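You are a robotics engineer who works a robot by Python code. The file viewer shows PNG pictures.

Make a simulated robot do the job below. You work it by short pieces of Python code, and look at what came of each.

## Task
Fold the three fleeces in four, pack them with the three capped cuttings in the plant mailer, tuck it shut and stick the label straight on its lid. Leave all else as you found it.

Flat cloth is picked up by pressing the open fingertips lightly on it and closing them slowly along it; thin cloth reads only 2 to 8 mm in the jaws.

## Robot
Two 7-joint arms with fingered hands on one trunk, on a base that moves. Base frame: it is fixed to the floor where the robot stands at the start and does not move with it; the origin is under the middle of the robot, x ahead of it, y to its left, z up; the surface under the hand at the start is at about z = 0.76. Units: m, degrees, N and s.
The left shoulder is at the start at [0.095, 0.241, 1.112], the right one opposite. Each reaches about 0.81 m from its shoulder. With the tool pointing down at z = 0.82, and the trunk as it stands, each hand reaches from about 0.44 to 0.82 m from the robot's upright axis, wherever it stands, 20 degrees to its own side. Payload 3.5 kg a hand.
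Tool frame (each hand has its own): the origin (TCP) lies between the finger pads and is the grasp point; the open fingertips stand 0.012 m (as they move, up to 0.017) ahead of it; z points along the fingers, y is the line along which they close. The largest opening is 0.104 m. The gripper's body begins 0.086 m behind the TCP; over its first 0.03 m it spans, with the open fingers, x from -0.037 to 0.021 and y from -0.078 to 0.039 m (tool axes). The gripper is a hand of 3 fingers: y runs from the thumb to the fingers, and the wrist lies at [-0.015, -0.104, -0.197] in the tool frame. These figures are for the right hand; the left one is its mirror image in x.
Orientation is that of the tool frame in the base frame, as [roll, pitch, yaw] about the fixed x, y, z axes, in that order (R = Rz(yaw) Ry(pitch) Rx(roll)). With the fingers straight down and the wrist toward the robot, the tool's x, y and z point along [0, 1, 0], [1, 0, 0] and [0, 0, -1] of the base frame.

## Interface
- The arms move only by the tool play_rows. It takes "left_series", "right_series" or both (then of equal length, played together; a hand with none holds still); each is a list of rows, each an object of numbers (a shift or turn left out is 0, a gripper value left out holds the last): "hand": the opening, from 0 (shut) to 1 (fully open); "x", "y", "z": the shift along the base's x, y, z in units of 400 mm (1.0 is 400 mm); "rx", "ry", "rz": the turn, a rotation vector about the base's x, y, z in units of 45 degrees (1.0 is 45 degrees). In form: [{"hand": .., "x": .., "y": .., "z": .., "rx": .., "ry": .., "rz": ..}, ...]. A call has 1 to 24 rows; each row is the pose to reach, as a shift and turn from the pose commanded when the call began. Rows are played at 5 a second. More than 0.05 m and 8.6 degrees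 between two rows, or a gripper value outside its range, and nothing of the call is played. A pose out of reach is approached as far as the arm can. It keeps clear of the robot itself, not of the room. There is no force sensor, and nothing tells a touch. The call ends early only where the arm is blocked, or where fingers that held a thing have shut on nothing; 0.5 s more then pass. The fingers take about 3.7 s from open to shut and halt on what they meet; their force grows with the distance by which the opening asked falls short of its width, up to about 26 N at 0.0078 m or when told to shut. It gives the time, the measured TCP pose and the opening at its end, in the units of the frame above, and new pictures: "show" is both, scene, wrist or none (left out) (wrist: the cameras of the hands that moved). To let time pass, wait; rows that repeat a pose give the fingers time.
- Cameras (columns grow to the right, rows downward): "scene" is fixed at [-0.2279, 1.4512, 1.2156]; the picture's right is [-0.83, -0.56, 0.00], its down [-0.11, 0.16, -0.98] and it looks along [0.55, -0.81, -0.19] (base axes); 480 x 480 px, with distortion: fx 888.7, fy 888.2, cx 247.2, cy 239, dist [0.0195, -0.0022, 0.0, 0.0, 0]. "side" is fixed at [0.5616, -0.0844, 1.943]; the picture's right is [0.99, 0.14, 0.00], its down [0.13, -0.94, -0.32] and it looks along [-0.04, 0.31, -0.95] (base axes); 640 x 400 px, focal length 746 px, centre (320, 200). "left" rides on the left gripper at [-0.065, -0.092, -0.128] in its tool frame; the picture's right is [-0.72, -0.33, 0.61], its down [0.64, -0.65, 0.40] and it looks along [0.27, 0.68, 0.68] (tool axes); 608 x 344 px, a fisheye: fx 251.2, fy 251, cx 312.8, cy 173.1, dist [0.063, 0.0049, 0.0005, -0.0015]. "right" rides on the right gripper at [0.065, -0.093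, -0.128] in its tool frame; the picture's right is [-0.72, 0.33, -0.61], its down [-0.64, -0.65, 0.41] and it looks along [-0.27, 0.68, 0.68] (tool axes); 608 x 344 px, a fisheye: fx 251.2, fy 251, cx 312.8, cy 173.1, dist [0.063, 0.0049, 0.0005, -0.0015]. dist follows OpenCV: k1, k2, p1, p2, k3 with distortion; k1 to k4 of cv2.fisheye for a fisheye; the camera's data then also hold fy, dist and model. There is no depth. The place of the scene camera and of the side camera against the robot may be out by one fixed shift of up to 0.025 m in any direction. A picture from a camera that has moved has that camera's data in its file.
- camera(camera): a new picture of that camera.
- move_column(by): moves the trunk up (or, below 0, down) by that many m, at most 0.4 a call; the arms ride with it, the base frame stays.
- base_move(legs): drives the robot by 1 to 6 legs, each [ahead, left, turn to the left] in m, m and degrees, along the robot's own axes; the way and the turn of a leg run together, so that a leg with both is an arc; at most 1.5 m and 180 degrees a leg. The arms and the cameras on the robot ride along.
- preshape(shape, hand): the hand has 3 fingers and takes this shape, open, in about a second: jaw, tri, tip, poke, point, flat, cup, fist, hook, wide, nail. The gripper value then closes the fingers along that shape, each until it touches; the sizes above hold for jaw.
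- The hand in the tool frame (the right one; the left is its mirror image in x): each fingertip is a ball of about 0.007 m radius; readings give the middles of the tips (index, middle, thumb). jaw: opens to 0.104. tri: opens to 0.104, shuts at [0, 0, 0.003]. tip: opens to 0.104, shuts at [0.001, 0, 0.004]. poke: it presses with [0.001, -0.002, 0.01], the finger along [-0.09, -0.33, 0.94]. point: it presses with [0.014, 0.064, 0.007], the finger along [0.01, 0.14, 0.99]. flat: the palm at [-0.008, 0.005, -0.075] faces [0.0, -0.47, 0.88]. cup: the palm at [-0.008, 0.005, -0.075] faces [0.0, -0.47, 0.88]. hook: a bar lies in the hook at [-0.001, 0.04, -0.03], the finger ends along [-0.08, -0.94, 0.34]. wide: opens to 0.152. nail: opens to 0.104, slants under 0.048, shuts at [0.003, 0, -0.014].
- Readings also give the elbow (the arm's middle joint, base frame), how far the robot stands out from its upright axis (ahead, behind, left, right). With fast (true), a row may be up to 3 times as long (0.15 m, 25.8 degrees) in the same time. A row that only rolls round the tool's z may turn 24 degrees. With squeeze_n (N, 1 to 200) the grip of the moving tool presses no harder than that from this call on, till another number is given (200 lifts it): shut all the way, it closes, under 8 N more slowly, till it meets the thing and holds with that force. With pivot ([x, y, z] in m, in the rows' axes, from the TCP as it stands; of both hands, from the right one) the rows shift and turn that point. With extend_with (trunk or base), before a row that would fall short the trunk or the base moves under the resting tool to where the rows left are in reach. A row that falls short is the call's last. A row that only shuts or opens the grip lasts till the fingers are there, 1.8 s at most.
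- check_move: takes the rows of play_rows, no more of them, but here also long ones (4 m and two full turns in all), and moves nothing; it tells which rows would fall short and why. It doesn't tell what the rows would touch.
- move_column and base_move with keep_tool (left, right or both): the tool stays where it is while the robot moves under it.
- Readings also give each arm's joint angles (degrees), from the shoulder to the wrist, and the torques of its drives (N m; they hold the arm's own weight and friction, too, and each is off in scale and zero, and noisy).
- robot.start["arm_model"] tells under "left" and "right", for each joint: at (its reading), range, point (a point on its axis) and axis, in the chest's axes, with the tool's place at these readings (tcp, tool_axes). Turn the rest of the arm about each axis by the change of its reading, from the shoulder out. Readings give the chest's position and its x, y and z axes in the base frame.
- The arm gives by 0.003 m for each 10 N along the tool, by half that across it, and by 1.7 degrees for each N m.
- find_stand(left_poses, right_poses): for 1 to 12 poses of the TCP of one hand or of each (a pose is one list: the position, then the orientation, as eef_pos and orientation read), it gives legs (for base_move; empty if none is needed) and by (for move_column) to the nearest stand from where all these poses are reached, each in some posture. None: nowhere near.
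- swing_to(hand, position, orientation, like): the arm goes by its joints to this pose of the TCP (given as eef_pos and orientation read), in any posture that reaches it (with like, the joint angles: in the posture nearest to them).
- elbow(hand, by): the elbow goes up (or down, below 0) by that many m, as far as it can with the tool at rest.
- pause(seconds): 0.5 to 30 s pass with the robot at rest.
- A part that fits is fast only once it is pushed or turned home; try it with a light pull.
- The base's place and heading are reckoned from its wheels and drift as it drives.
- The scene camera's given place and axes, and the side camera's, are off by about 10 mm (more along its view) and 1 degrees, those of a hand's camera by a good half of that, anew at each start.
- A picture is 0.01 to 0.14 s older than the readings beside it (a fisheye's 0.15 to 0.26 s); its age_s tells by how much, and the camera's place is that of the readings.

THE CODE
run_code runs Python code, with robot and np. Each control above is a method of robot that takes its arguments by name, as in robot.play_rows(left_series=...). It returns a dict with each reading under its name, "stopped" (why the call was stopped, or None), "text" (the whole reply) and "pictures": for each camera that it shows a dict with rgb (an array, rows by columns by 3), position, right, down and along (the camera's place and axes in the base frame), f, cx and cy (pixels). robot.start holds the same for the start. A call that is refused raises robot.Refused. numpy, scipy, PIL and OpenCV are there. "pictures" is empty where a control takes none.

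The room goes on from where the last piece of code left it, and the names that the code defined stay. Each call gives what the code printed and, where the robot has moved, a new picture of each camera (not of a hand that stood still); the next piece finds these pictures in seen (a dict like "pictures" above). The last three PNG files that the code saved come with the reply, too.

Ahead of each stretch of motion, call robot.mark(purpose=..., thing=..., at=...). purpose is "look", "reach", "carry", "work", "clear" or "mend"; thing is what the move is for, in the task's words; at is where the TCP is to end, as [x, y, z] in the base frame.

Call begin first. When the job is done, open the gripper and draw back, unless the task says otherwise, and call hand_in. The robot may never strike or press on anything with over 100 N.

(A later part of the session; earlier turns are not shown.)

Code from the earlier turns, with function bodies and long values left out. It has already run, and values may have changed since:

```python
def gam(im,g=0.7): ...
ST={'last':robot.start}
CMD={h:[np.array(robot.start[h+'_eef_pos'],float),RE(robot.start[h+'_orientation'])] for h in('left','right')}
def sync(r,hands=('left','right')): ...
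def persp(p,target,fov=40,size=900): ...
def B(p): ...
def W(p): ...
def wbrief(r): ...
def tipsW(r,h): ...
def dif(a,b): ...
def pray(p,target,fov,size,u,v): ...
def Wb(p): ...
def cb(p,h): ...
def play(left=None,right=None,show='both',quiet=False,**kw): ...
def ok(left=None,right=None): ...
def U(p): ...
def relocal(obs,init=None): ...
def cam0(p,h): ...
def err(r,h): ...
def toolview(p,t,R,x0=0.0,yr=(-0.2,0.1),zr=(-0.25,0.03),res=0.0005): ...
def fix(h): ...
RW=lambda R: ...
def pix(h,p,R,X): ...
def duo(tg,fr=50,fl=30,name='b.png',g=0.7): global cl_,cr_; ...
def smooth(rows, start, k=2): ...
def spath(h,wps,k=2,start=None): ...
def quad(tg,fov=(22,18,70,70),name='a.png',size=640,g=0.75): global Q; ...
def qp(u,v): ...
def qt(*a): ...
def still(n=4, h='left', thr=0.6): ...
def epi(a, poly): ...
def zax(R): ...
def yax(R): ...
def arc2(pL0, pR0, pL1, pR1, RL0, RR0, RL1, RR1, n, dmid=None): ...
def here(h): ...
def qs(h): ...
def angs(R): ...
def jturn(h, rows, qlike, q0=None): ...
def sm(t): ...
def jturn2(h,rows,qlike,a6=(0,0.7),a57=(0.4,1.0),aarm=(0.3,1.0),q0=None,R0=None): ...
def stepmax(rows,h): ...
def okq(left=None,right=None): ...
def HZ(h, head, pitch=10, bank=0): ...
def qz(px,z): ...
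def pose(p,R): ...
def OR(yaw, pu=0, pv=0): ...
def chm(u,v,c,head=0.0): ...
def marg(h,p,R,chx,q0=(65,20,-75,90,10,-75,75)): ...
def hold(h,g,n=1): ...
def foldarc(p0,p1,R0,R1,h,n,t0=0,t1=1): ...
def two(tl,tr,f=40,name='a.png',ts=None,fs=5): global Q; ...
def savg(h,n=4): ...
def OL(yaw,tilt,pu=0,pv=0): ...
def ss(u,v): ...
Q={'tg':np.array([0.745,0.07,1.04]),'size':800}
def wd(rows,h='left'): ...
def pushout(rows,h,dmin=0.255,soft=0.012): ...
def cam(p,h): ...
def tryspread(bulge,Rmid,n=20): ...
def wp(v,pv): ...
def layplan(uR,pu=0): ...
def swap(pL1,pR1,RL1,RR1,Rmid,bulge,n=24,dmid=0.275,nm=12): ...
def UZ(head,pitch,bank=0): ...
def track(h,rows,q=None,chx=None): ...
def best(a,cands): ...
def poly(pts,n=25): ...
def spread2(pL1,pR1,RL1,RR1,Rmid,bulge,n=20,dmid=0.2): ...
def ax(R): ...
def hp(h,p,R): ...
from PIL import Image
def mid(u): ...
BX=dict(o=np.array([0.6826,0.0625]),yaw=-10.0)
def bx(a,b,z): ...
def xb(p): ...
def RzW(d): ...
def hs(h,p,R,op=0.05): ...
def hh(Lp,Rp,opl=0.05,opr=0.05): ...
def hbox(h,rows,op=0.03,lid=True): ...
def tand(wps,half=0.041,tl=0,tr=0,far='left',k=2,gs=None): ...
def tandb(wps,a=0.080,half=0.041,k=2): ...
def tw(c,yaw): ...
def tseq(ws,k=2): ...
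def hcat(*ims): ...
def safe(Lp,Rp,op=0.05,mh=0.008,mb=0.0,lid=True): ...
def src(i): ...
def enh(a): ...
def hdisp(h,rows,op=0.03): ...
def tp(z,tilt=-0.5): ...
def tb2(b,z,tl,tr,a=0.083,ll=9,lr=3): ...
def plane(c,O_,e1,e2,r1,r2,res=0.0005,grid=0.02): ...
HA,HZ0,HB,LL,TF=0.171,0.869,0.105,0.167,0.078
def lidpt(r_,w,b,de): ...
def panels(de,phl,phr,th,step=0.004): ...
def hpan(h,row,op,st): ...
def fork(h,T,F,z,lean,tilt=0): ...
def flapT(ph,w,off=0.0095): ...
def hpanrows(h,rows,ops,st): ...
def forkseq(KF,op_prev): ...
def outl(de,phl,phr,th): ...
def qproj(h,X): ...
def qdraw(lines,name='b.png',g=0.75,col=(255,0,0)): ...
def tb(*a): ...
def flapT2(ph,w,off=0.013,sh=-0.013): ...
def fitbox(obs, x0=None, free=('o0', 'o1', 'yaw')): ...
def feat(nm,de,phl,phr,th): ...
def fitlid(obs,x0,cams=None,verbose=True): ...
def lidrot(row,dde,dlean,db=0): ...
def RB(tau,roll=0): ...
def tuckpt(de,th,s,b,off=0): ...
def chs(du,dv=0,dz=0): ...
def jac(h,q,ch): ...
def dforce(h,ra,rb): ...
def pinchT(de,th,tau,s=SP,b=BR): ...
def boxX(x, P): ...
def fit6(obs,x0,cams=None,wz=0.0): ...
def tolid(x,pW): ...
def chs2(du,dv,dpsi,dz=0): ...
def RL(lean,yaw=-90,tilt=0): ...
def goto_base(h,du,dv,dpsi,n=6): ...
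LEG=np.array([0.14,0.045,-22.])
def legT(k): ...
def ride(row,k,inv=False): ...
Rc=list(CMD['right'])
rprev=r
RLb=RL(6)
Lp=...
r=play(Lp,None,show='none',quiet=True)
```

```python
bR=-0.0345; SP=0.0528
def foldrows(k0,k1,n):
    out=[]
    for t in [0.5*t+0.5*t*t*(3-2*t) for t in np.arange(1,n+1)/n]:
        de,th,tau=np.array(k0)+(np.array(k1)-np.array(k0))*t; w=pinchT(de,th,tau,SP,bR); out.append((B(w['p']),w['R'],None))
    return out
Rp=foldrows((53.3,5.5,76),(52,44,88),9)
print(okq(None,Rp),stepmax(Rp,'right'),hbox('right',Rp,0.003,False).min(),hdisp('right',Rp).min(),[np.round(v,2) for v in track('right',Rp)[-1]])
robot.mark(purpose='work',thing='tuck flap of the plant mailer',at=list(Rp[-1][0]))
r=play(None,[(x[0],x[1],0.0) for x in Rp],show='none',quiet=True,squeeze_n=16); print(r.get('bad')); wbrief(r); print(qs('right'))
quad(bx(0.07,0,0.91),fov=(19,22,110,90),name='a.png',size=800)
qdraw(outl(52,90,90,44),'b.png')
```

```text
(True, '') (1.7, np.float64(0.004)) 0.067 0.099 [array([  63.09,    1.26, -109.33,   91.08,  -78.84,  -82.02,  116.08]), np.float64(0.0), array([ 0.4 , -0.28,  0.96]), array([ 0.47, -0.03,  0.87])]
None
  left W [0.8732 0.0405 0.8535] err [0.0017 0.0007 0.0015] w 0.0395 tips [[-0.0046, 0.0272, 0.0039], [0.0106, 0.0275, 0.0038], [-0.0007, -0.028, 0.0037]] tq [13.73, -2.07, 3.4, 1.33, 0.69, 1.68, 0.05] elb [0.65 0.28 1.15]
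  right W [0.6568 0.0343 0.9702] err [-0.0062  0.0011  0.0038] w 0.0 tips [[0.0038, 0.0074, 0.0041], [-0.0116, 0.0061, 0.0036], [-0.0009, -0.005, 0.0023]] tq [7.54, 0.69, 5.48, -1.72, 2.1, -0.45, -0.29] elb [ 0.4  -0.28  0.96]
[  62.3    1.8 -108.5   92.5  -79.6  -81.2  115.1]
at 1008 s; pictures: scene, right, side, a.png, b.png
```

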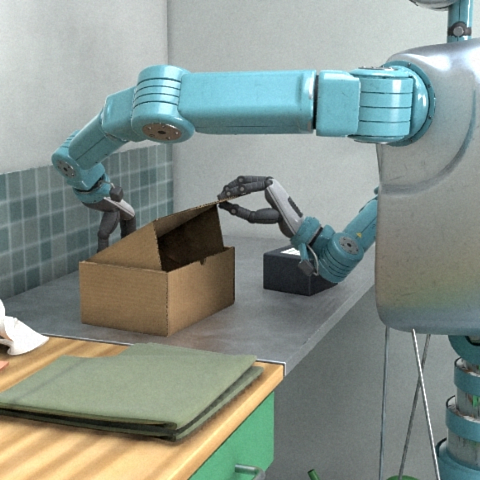

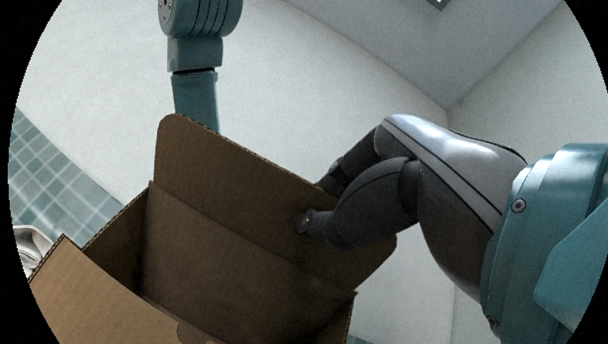

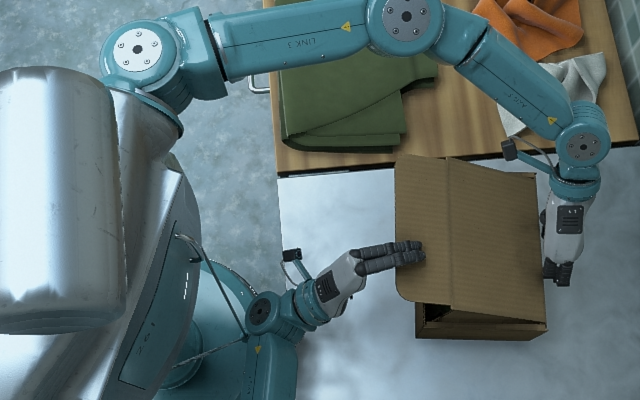

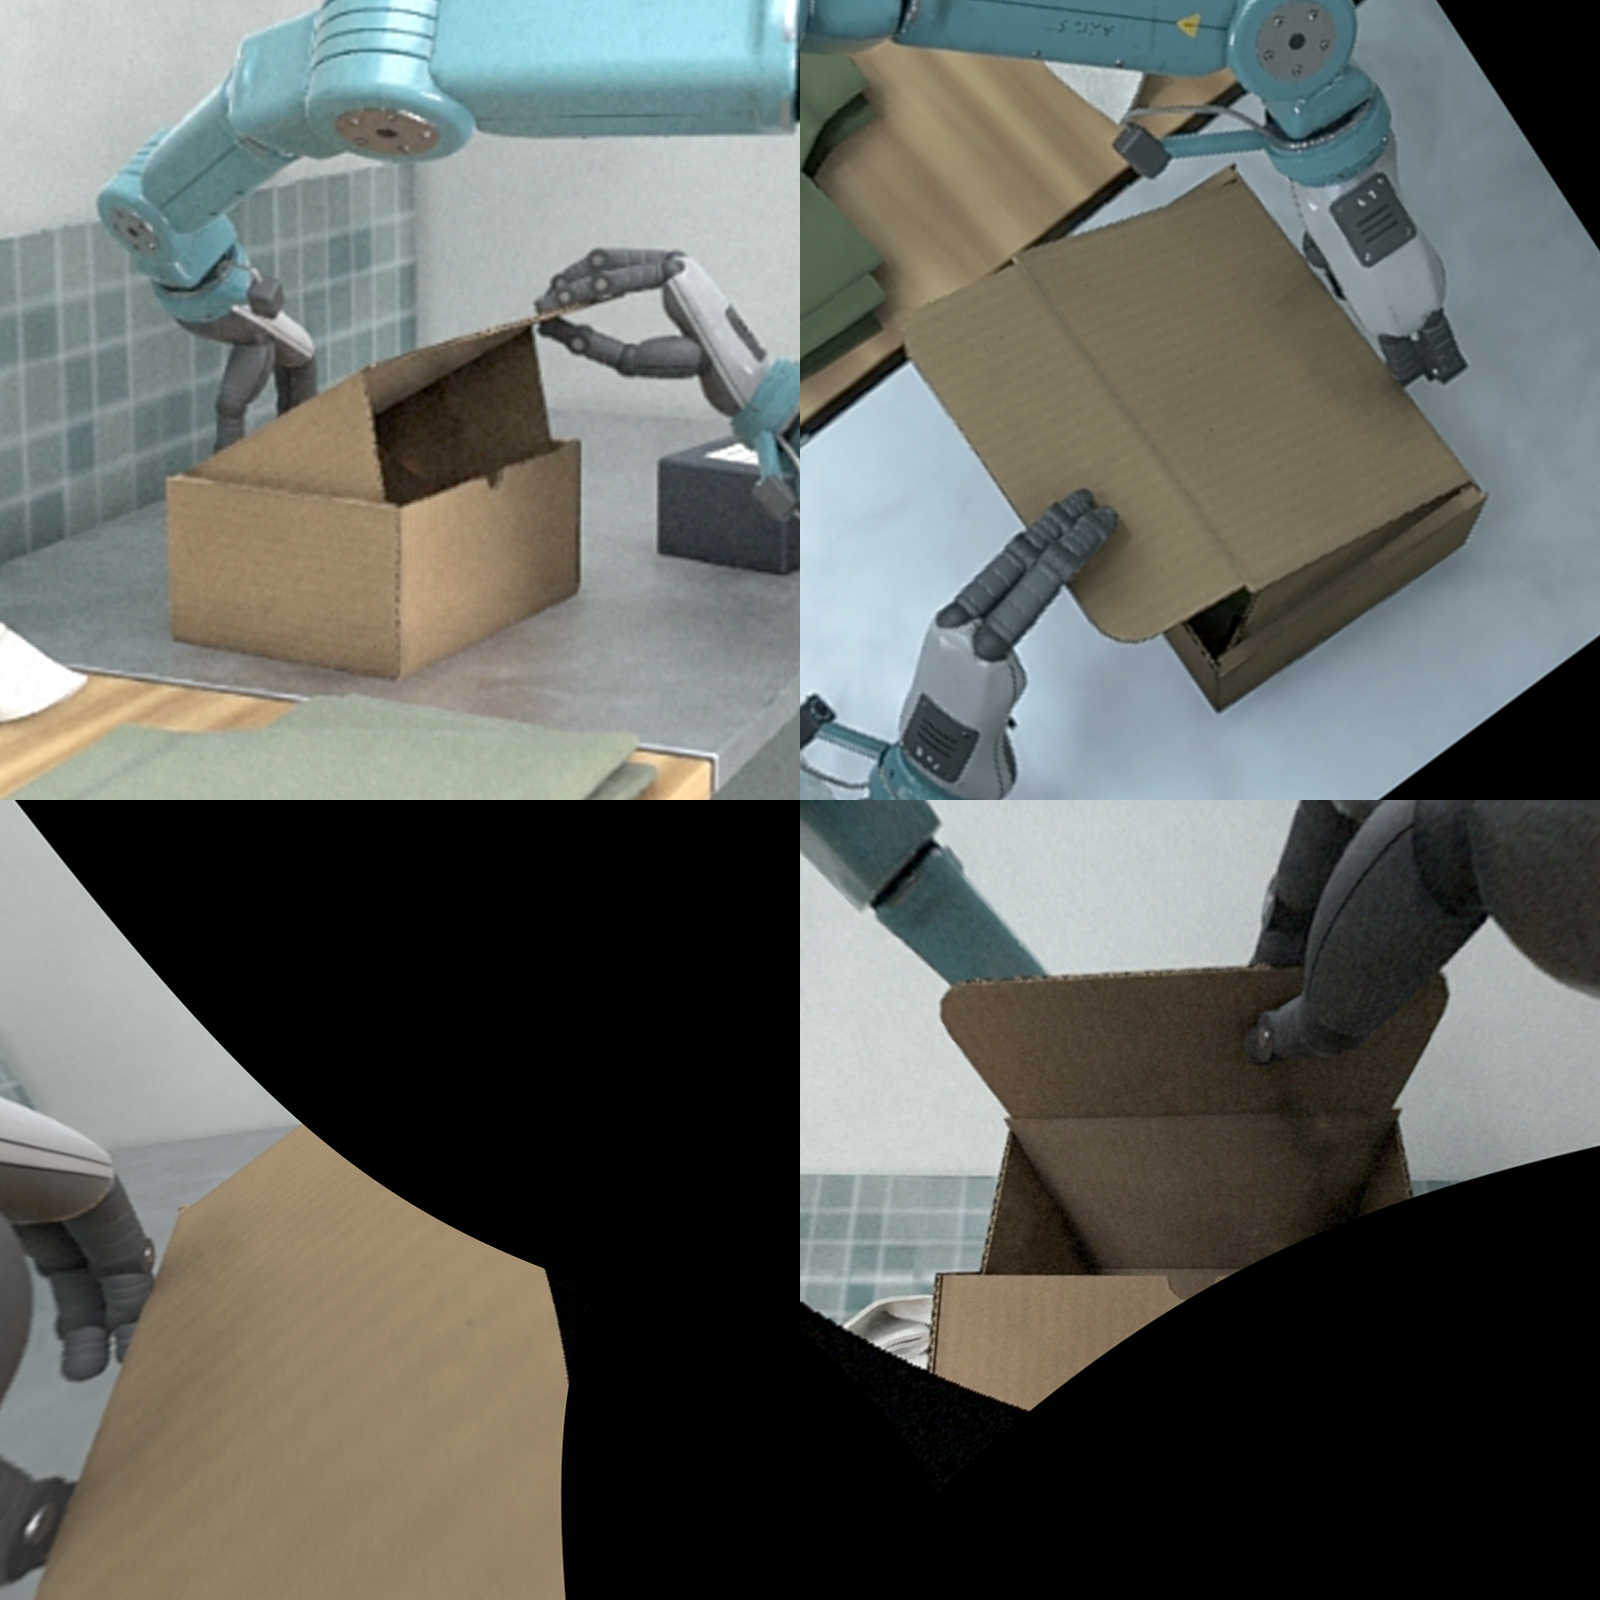

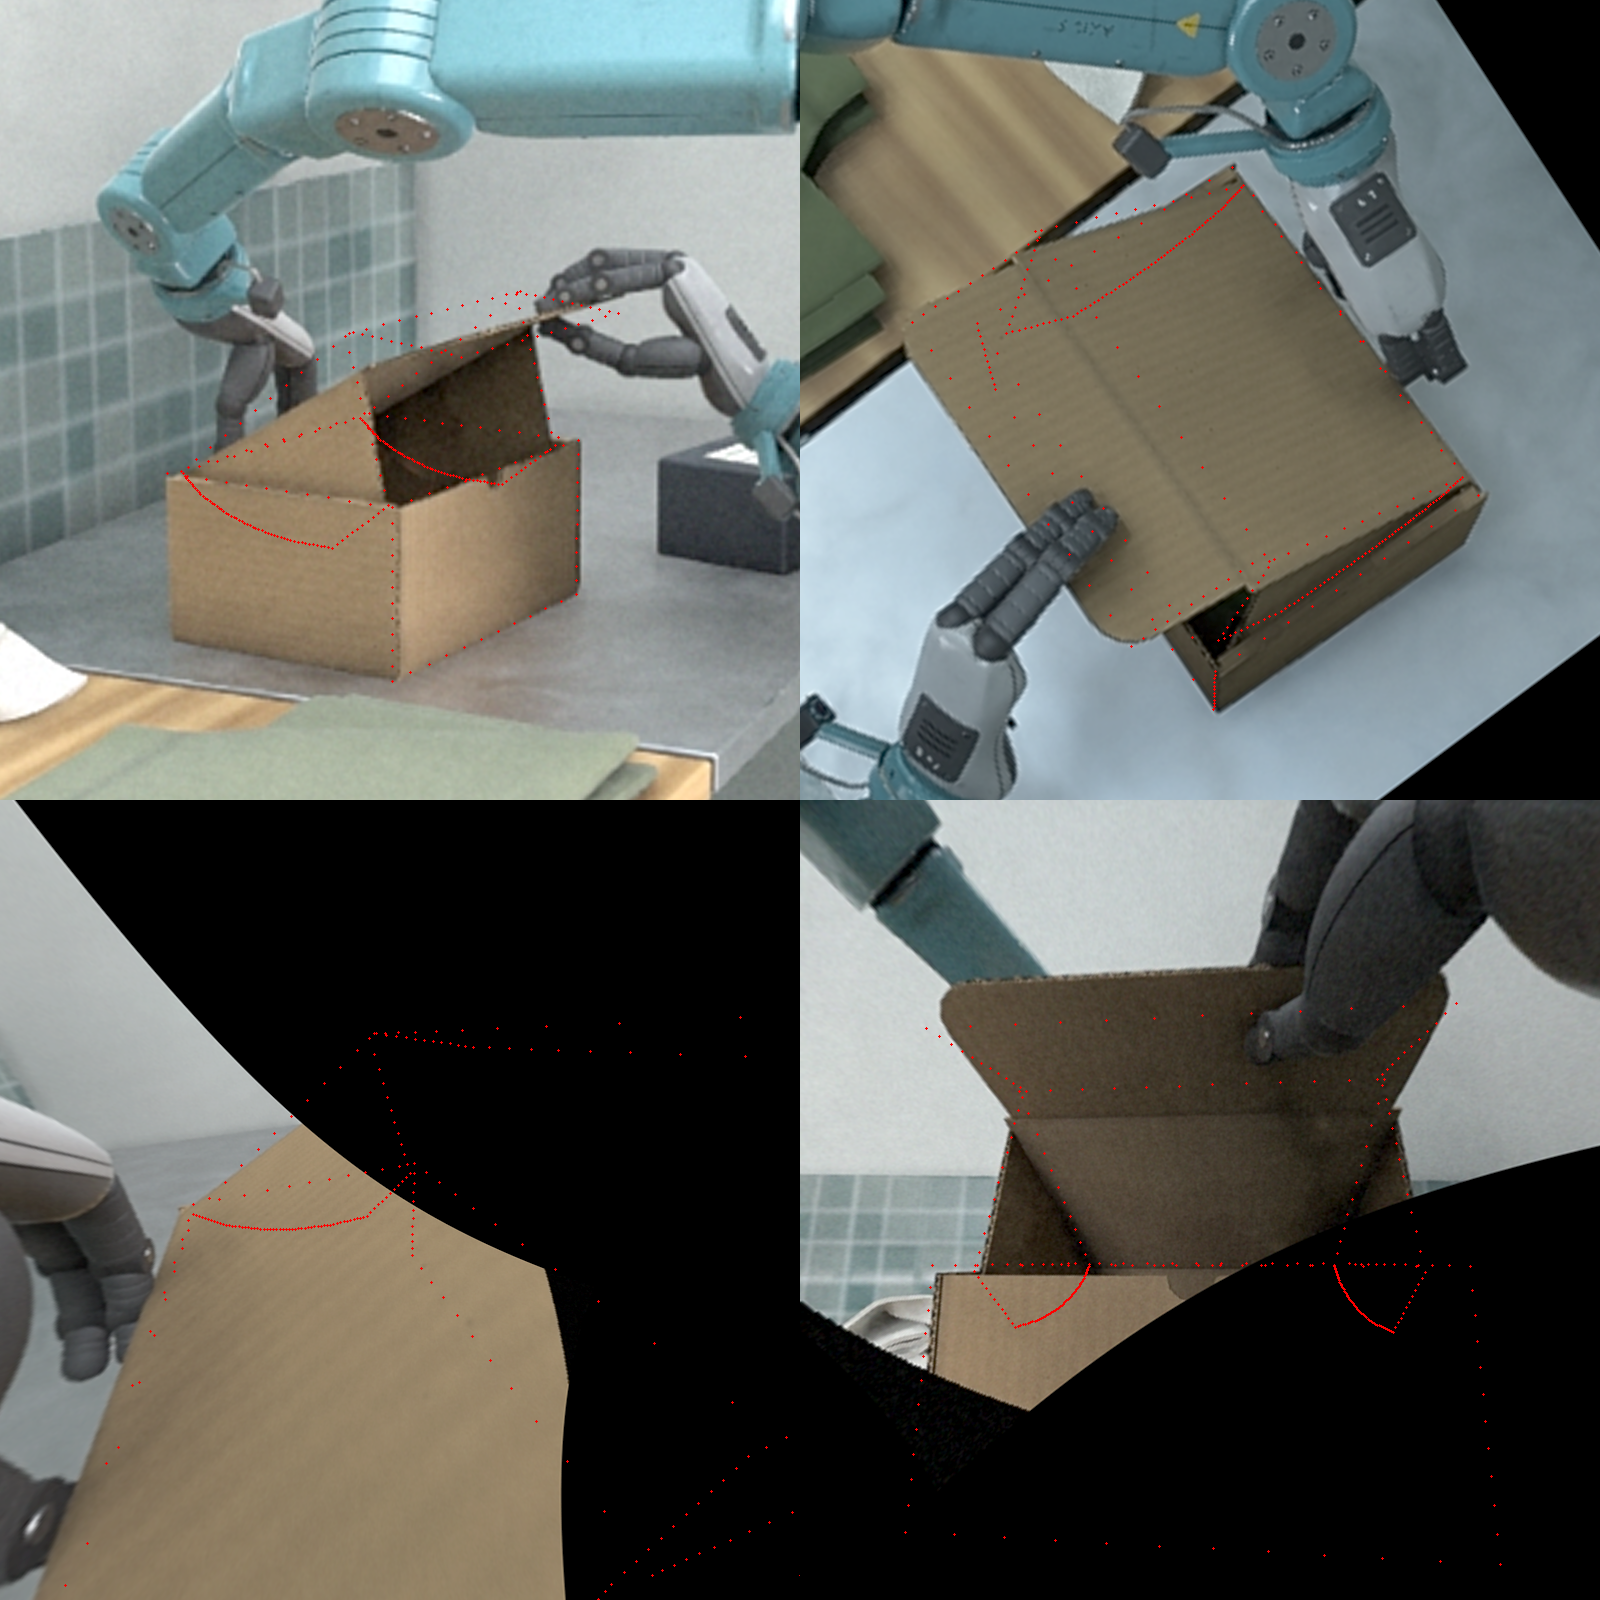

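```python
obs=[('FLt',(400,507)),('FLb',(400,679)),('FRt',(580,441)),('FRb',(579,594)),('BLt',(167,476)),('BLb',(174,639)),('CL',(364,369)),('CR',(533,323)),('E',(470,335)),('E',(600,301)),
('FRb',(1218,713)),('BRt',(1488,495)),('BLt',(1234,165)),('CL',(1011,258)),('CR',(1252,590)),('E',(930,380)),('E',(1000,487)),('E',(1085,612)),
('FLt',(935,1273)),('CL',(1005,1118)),('CR',(1400,1110)),('E',(1000,979)),('E',(1220,968))]
x0=np.array([*BX['o'],BX['yaw'],61,90,90,12,0.0,0,0.])
for cs in(('scene','side'),('right',),None): x=fit6(obs,x0,cs,wz=3)
for t in tipsW(ST['last'],'right'): print(tolid(x,t))
print(dforce('right',rprev if False else ST.get('x',r),r))
def wrench(h,r,tq0):
    ra=dict(r); ra[h+'_joint torques']=tq0; return dforce(h,ra,r)
print(wrench('right',r,[9.6,-4.0,6.3,3.4,-0.72,-0.1,0.05]),wrench('left',r,[15.2,-1.0,4.3,-1.6,0.43,-0.25,0.05]))
ims=[gam(persp(Q['scene'][0],bx(0.02,-0.03,0.96),7,800),0.7),gam(persp(Q['side'][0],bx(0.0,-0.03,0.96),8,800),0.7)]
Image.fromarray(np.concatenate(ims,1)).save('c.png')
```

```text
('scene', 'side') o [0.6824 0.0624] yaw -6.9 de 60.3 ph 90 90 th 10.2 z -0.0002 roll -0.0 pitch 0.1 rms 1.7 corner z [np.float64(-0.0), np.float64(-0.0), np.float64(-0.001), np.float64(-0.0)]
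('right',) o [0.6835 0.0623] yaw -6.4 de 61.3 ph 90 90 th 9.3 z -0.0002 roll -0.0 pitch 0.0 rms 0.87 corner z [np.float64(-0.0), np.float64(-0.0), np.float64(-0.0), np.float64(-0.0)]
None o [0.6828 0.0625] yaw -6.9 de 60.6 ph 90 90 th 9.9 z -0.0004 roll -0.1 pitch 0.1 rms 1.69 corner z [np.float64(-0.001), np.float64(-0.0), np.float64(-0.001), np.float64(-0.001)]
{'box': array([-0.0201, -0.0264,  0.9778]), 'r': np.float64(0.2199), 'w': np.float64(-0.0009), 's': np.float64(0.052), 'off': np.float64(0.01)}
{'box': array([-0.0154, -0.0411,  0.9763]), 'r': np.float64(0.2151), 'w': np.float64(-0.0019), 's': np.float64(0.047), 'off': np.float64(0.0101)}
{'box': array([-0.0206, -0.0314,  0.9654]), 'r': np.float64(0.2143), 'w': np.float64(0.0101), 's': np.float64(0.0483), 'off': np.float64(-0.0019)}
(array([0., 0., 0.]), array([0., 0., 0., 0., 0., 0., 0.]))
(array([ 8.59, -3.19, -9.27]), array([-2.06,  4.69, -0.82, -5.12,  2.82, -0.35, -0.34])) (array([-8.67,  0.6 ,  1.12]), array([-1.47, -1.07, -0.9 ,  2.93,  0.26,  1.93,  0.  ]))
at 1008 s; pictures: c.png
```

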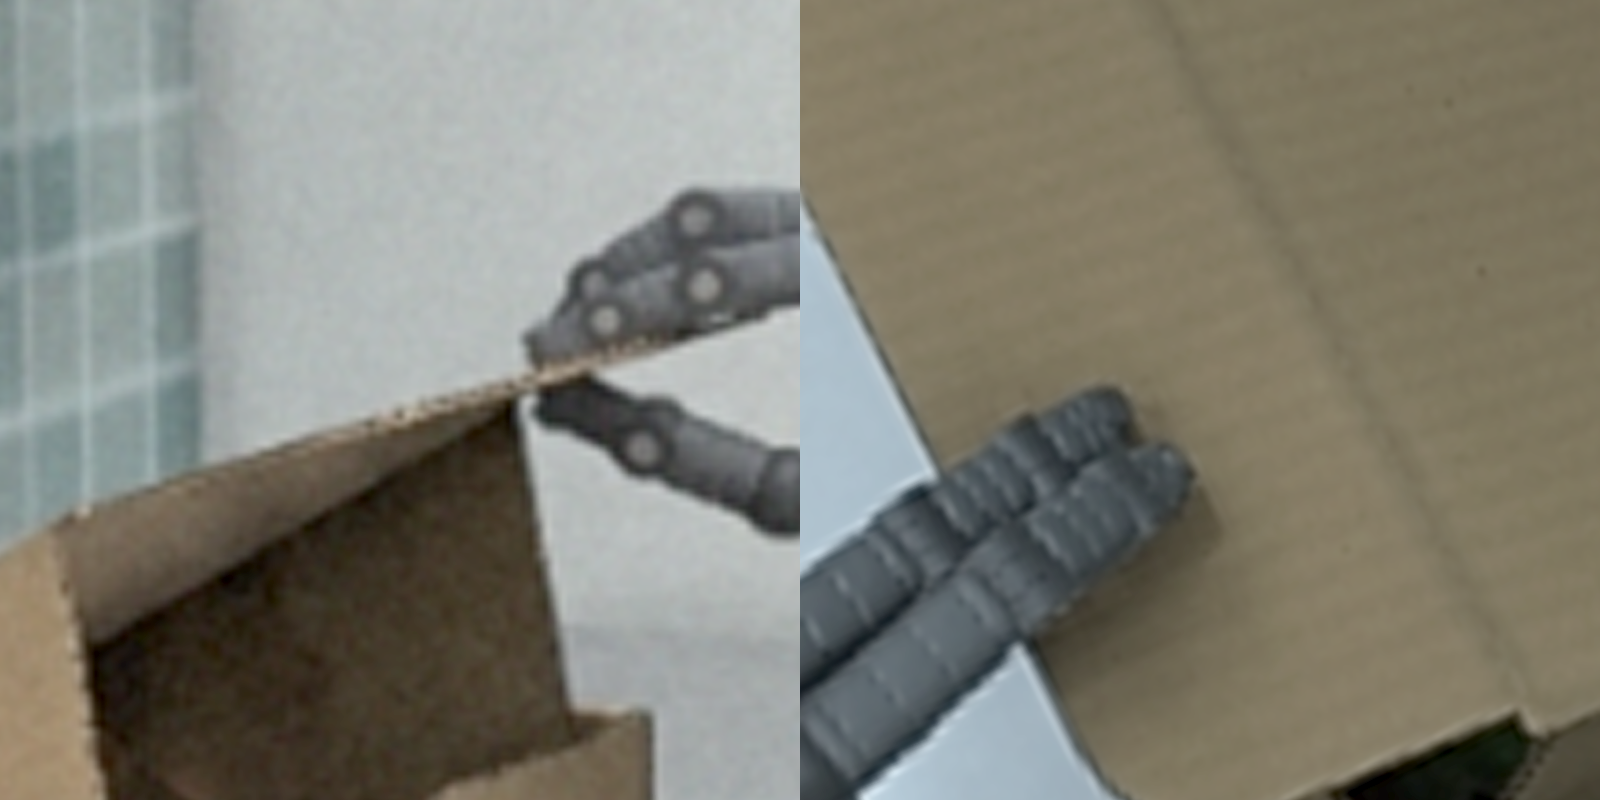

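```python
BX['o']=np.array([0.683,0.0635]); BX['yaw']=-7.2
bR=xb(here('right'))[1]+0.001; print(bR)
Rp=[]
n=8
for t in [0.5*t+0.5*t*t*(3-2*t) for t in np.arange(1,n+1)/n]:
    w=pinchT(52-0.7*t,44+22*t,88+6*min(1,1.6*t),SP,bR); Rp.append((B(w['p']),w['R'],0.0))
print(okq(None,Rp),stepmax(Rp,'right'),hbox('right',Rp,0.003,False).min(),hdisp('right',Rp).min(),[np.round(v,2) for v in track('right',Rp)[-1]])
assert okq(None,Rp)[0]
robot.mark(purpose='work',thing='tuck flap of the plant mailer',at=list(Rp[-1][0]))
r=play(None,Rp,show='none',quiet=True,squeeze_n=19); print(r.get('bad')); wbrief(r); print(qs('right'))
print(wrench('right',r,[9.6,-4.0,6.3,3.4,-0.70,-0.1,0.05]),wrench('left',r,[15.2,-1.0,4.3,-1.6,0.43,-0.25,0.05]))
quad(bx(0.07,0,0.91),fov=(19,22,110,90),name='a.png',size=800)
```

```text
-0.03295401389381015
(True, '') (1.5, np.float64(0.003)) 0.045 0.085 [array([  61.12,   -1.35, -110.99,   79.8 ,  -86.29,  -84.21,  123.69]), np.float64(0.0), array([ 0.4 , -0.27,  0.95]), array([ 0.49, -0.03,  0.83])]
None
  left W [0.8765 0.041  0.8539] err [0.0048 0.0019 0.0019] w 0.0402 tips [[-0.0062, 0.0266, 0.0038], [0.0106, 0.0275, 0.0038], [-0.0007, -0.028, 0.0037]] tq [12.1, -2.69, 2.87, 4.1, 0.96, 3.43, 0.01] elb [0.65 0.28 1.14]
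  right W [0.6602 0.0344 0.9536] err [-0.0101  0.0012  0.0046] w 0.0 tips [[0.0054, 0.0098, 0.0055], [-0.0101, 0.0084, 0.0049], [0.0028, -0.0027, 0.0007]] tq [8.51, 2.41, 6.25, -3.75, 3.92, 0.39, -0.43] elb [ 0.4  -0.27  0.95]
[  60.8   -0.8 -111.    81.7  -87.6  -84.3  122.8]
(array([ 17.49,  -2.05, -12.06]), array([-1.09,  6.41, -0.05, -7.15,  4.62,  0.49, -0.48])) (array([-16.62,   1.23,   2.07]), array([-3.1 , -1.69, -1.43,  5.7 ,  0.53,  3.68, -0.04]))
at 1010 s; pictures: scene, right, left, side, a.png
```

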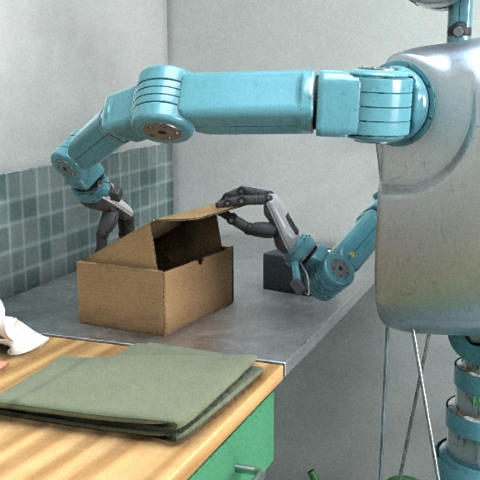

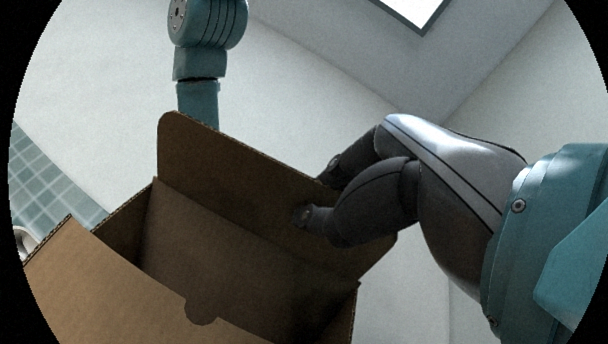

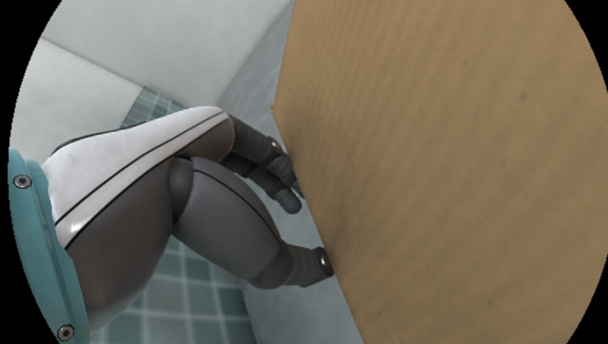

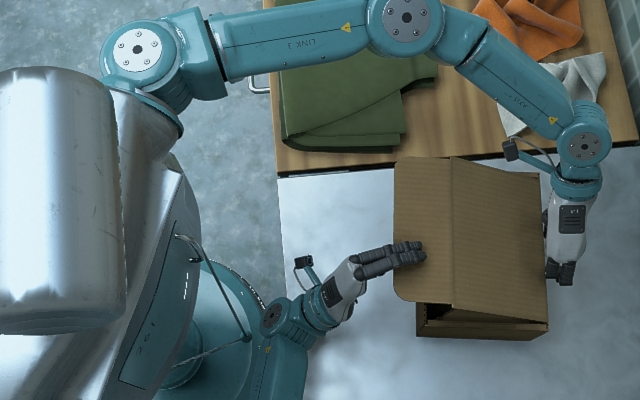

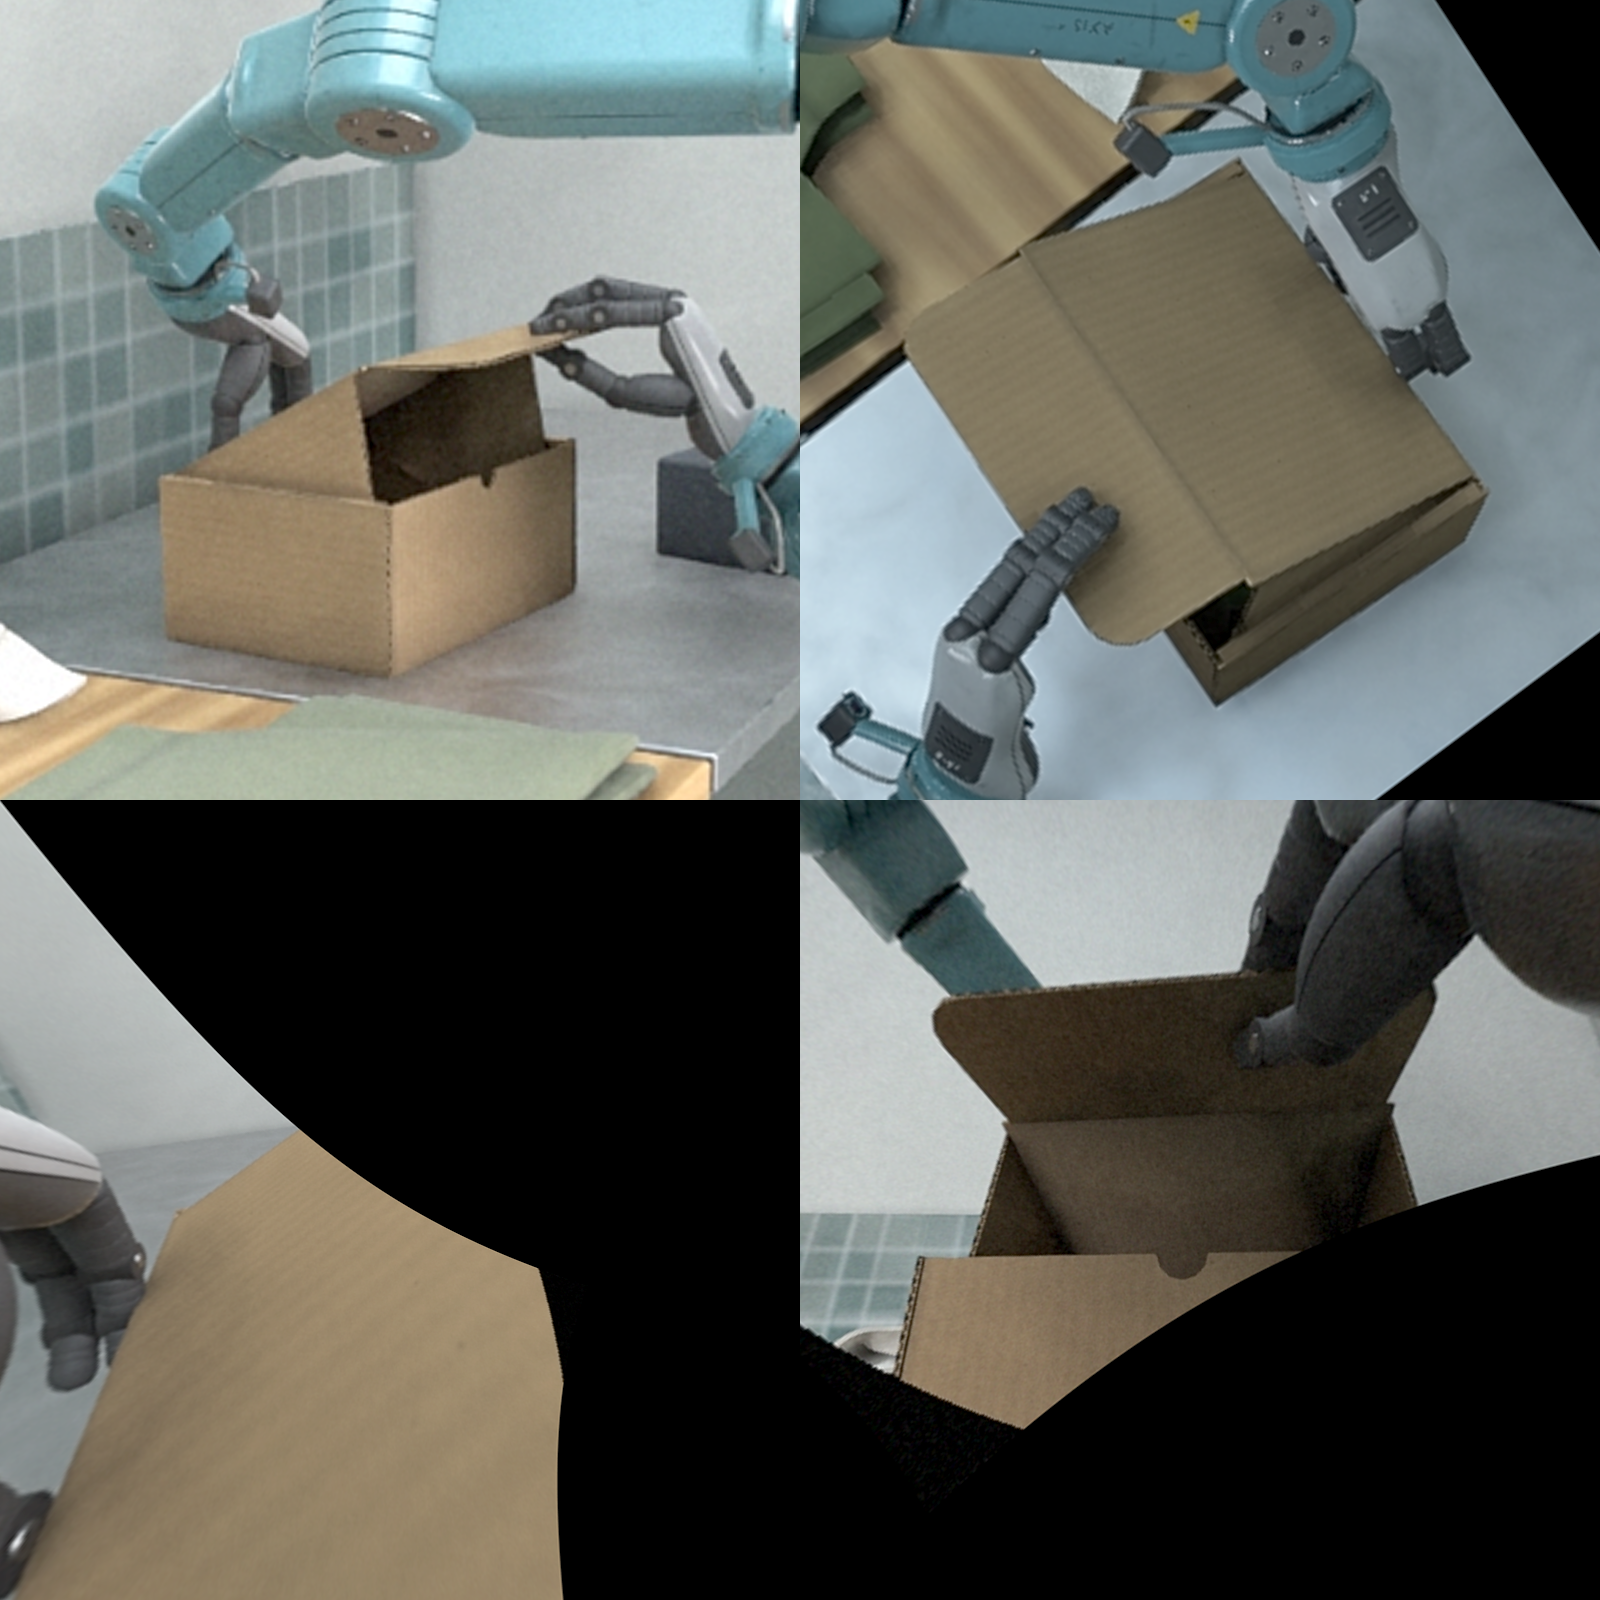

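```python
obs=[('FLt',(391,506)),('FLb',(391,677)),('FRt',(575,440)),('FRb',(574,592)),('BLt',(161,475)),('BLb',(167,637)),('CL',(357,370)),('E',(490,364)),('E',(545,347)),
('FRb',(1218,708)),('BRt',(1490,489)),('BLt',(1240,158)),('CL',(1019,252)),('CR',(1255,584)),('E',(925,380)),('E',(1000,494)),('E',(1085,620)),
('FLt',(918,1258)),('CL',(1002,1123)),('CR',(1393,1104)),('E',(1000,994)),('E',(1220,975))]
x0=np.array([*BX['o'],BX['yaw'],61,90,90,28,0.0,0,0.])
for cs in(('scene','side'),('right',),None): x=fit6(obs,x0,cs,wz=3)
for t in tipsW(ST['last'],'right'): print(tolid(x,t))
for Fx,Fz in((17.5,12.06),(16.6,11.5)):
    ps=np.radians(x[3]+x[6]); Ft=Fx*np.sin(ps)+Fz*np.cos(ps); Fn=-Fx*np.cos(ps)+Fz*np.sin(ps); p=tolid(x,here('right')+np.array([-0.0096,0.0035,0.0046]))
    print(Ft,Fn,Fn*p['s'],(HA-p['box'][0])*Fz-(p['box'][2]-HZ0)*Fx)
```

```text
('scene', 'side') o [0.6864 0.0629] yaw -7.5 de 60.5 ph 90 90 th 24.7 z 0.0001 roll -0.1 pitch 0.1 rms 1.52 corner z [np.float64(-0.0), np.float64(0.0), np.float64(-0.0), np.float64(-0.0)]
('right',) o [0.6888 0.0664] yaw -8.5 de 62.9 ph 90 90 th 20.0 z -0.0003 roll -0.0 pitch 0.0 rms 1.03 corner z [np.float64(-0.0), np.float64(-0.0), np.float64(-0.0), np.float64(-0.0)]
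None o [0.6871 0.0635] yaw -7.6 de 61.1 ph 90 90 th 23.3 z -0.0002 roll -0.1 pitch 0.2 rms 1.84 corner z [np.float64(-0.0), np.float64(0.0), np.float64(-0.001), np.float64(-0.0)]
{'box': array([-0.0211, -0.026 ,  0.9637]), 'r': np.float64(0.2139), 'w': np.float64(0.0098), 's': np.float64(0.047), 'off': np.float64(0.0096)}
{'box': array([-0.0159, -0.0406,  0.9626]), 'r': np.float64(0.2089), 'w': np.float64(0.0082), 's': np.float64(0.0417), 'off': np.float64(0.009)}
{'box': array([-0.0235, -0.03  ,  0.9509]), 'r': np.float64(0.2099), 'w': np.float64(0.0222), 's': np.float64(0.0482), 'off': np.float64(-0.0034)}
18.583261598900165 10.31290397254054 0.4981132618737081 0.8639640000000002
17.63336971089452 9.842472892464968 0.475391440706058 0.83124
at 1010 s; pictures: none, as the robot has not moved
```

```python
Rp=[]
n=8
for t in [0.5*t+0.5*t*t*(3-2*t) for t in np.arange(1,n+1)/n]:
    w=pinchT(51.3-1.6*t,66+21*t,94,SP,bR); Rp.append((B(w['p']),w['R'],0.0))
print(okq(None,Rp),stepmax(Rp,'right'),hbox('right',Rp,0.003,False).min(),hdisp('right',Rp).min(),[np.round(v,2) for v in track('right',Rp)[-1]])
assert okq(None,Rp)[0]
robot.mark(purpose='work',thing='tuck flap of the plant mailer',at=list(Rp[-1][0]))
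r=play(None,Rp,show='none',quiet=True); print(r.get('bad')); wbrief(r); print(qs('right'))
print(wrench('right',r,[9.9,-4.0,6.5,3.4,-0.70,-0.1,0.05]),wrench('left',r,[15.2,-1.0,4.3,-1.6,0.43,-0.25,0.05]))
quad(bx(0.07,0,0.91),fov=(19,22,110,90),name='a.png',size=800)
```

```text
(True, '') (0.0, np.float64(0.003)) 0.028 0.079 [array([  60.37,   -2.83, -110.56,   74.27,  -86.97,  -83.57,  127.55]), np.float64(0.0), array([ 0.4 , -0.26,  0.95]), array([ 0.5 , -0.03,  0.82])]
None
  left W [0.8756 0.0405 0.8542] err [0.004  0.0012 0.0022] w 0.039 tips [[-0.0062, 0.0266, 0.0038], [0.0106, 0.0275, 0.0038], [-0.0007, -0.028, 0.0037]] tq [12.0, -2.43, 2.71, 3.23, 0.74, 3.07, 0.03] elb [0.65 0.28 1.15]
  right W [0.6743 0.0326 0.945 ] err [-0.0095  0.0013  0.0066] w 0.0 tips [[0.0037, 0.0076, 0.0047], [-0.0106, 0.0115, 0.0072], [0.0015, -0.0058, 0.003]] tq [7.66, 2.3, 5.06, -3.4, 4.03, 1.03, -0.2] elb [ 0.39 -0.26  0.94]
[  56.8   -1.5 -105.9   75.3  -93.5  -80.5  126.9]
(array([ 15.22,  -1.8 , -14.59]), array([-2.24,  6.3 , -1.44, -6.8 ,  4.73,  1.13, -0.25])) (array([-14.74,   1.55,   1.08]), array([-3.2 , -1.43, -1.59,  4.83,  0.31,  3.32, -0.02]))
at 1012 s; pictures: scene, right, side, a.png
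```

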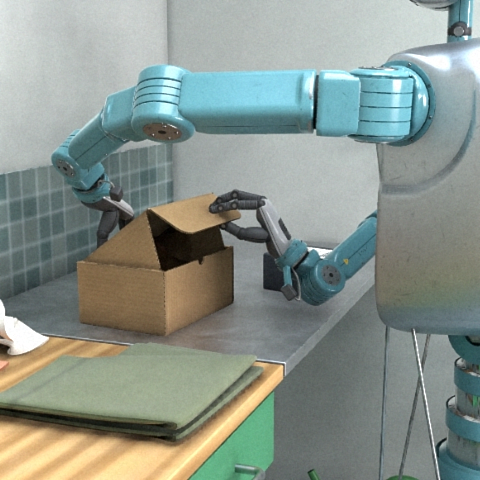

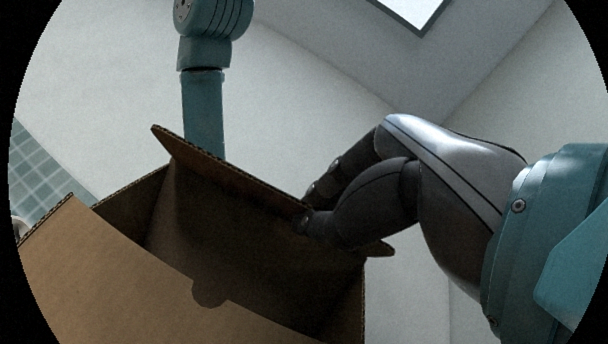

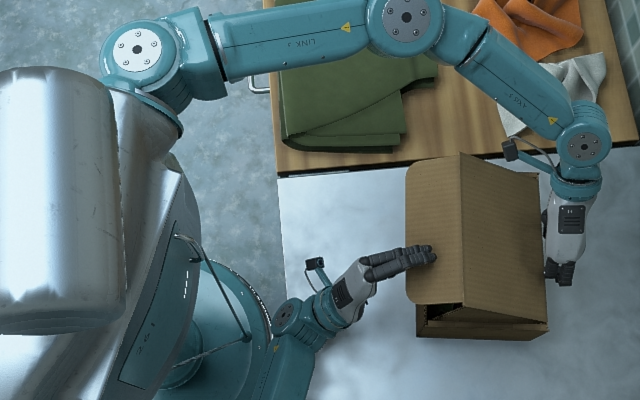

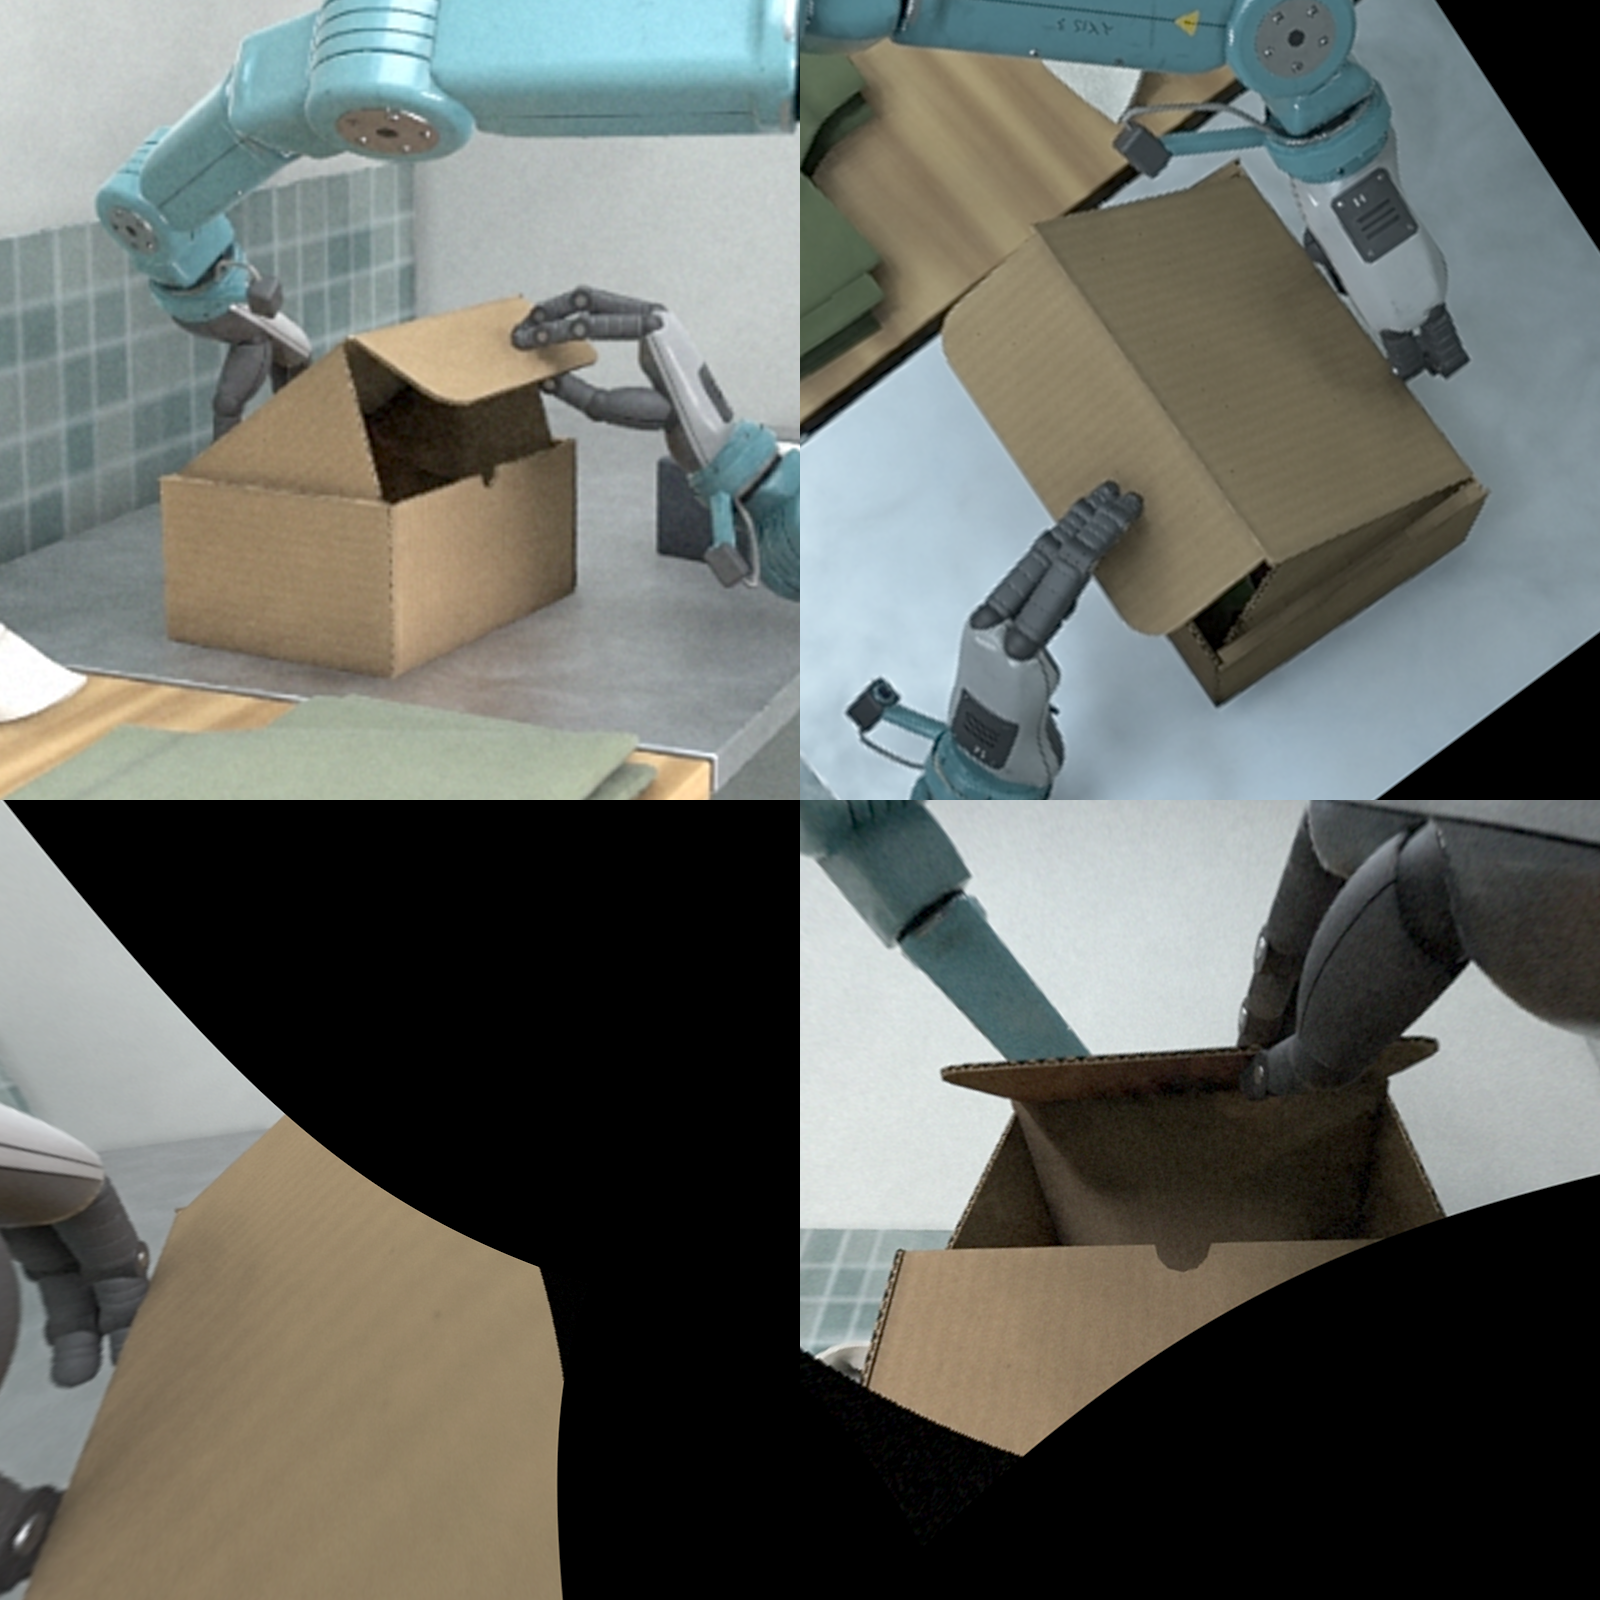

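```python
obs=[('FLt',(392,506)),('FLb',(392,677)),('FRt',(576,440)),('FRb',(575,592)),('BLt',(162,475)),('BLb',(168,637)),('CL',(349,339)),('CR',(521,296)),('E',(490,397)),('E',(575,369)),
('FRb',(1218,708)),('BRt',(1490,489)),('BLt',(1240,158)),('CL',(1032,224)),('CR',(1276,565)),('E',(960,385)),('E',(1030,497)),('E',(1105,603)),
('FLt',(899,1250)),('E',(1000,1060)),('E',(1220,1043))]
x0=np.array([*BX['o'],BX['yaw'],54,90,90,60,0.0,0,0.])
for cs in(('scene','side'),None): x=fit6(obs,x0,cs,wz=3)
for t in tipsW(ST['last'],'right'): print(tolid(x,t))
for Fx,Fz in((15.0,14.3),):
    ps=np.radians(x[3]+x[6]); Ft=Fx*np.sin(ps)+Fz*np.cos(ps); Fn=-Fx*np.cos(ps)+Fz*np.sin(ps); p=tolid(x,W(ST['last']['right_eef_pos']))
    print(Ft,Fn,Fn*p['s'],(HA-p['box'][0])*Fz-(p['box'][2]-HZ0)*Fx)
XF=x.copy()
```

```text
('scene', 'side') o [0.6854 0.0628] yaw -7.3 de 54.1 ph 90 90 th 61.8 z 0.0002 roll -0.0 pitch 0.0 rms 1.98 corner z [np.float64(0.0), np.float64(0.0), np.float64(0.0), np.float64(0.0)]
None o [0.6857 0.0626] yaw -7.4 de 54.1 ph 90 90 th 63.3 z 0.0001 roll -0.1 pitch 0.0 rms 2.04 corner z [np.float64(-0.0), np.float64(0.0), np.float64(-0.0), np.float64(0.0)]
{'box': array([-0.0051, -0.0264,  0.9528]), 'r': np.float64(0.1918), 'w': np.float64(0.0356), 's': np.float64(0.0429), 'off': np.float64(0.0062)}
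{'box': array([ 0.0019, -0.0389,  0.9573]), 'r': np.float64(0.1888), 'w': np.float64(0.0278), 's': np.float64(0.0346), 'off': np.float64(0.007)}
{'box': array([-0.0046, -0.029 ,  0.9394]), 'r': np.float64(0.1834), 'w': np.float64(0.0461), 's': np.float64(0.0486), 'off': np.float64(-0.006)}
6.742708533211525 19.59657831449553 0.9523937060844827 1.4126200000000004
at 1012 s; pictures: none, as the robot has not moved
```

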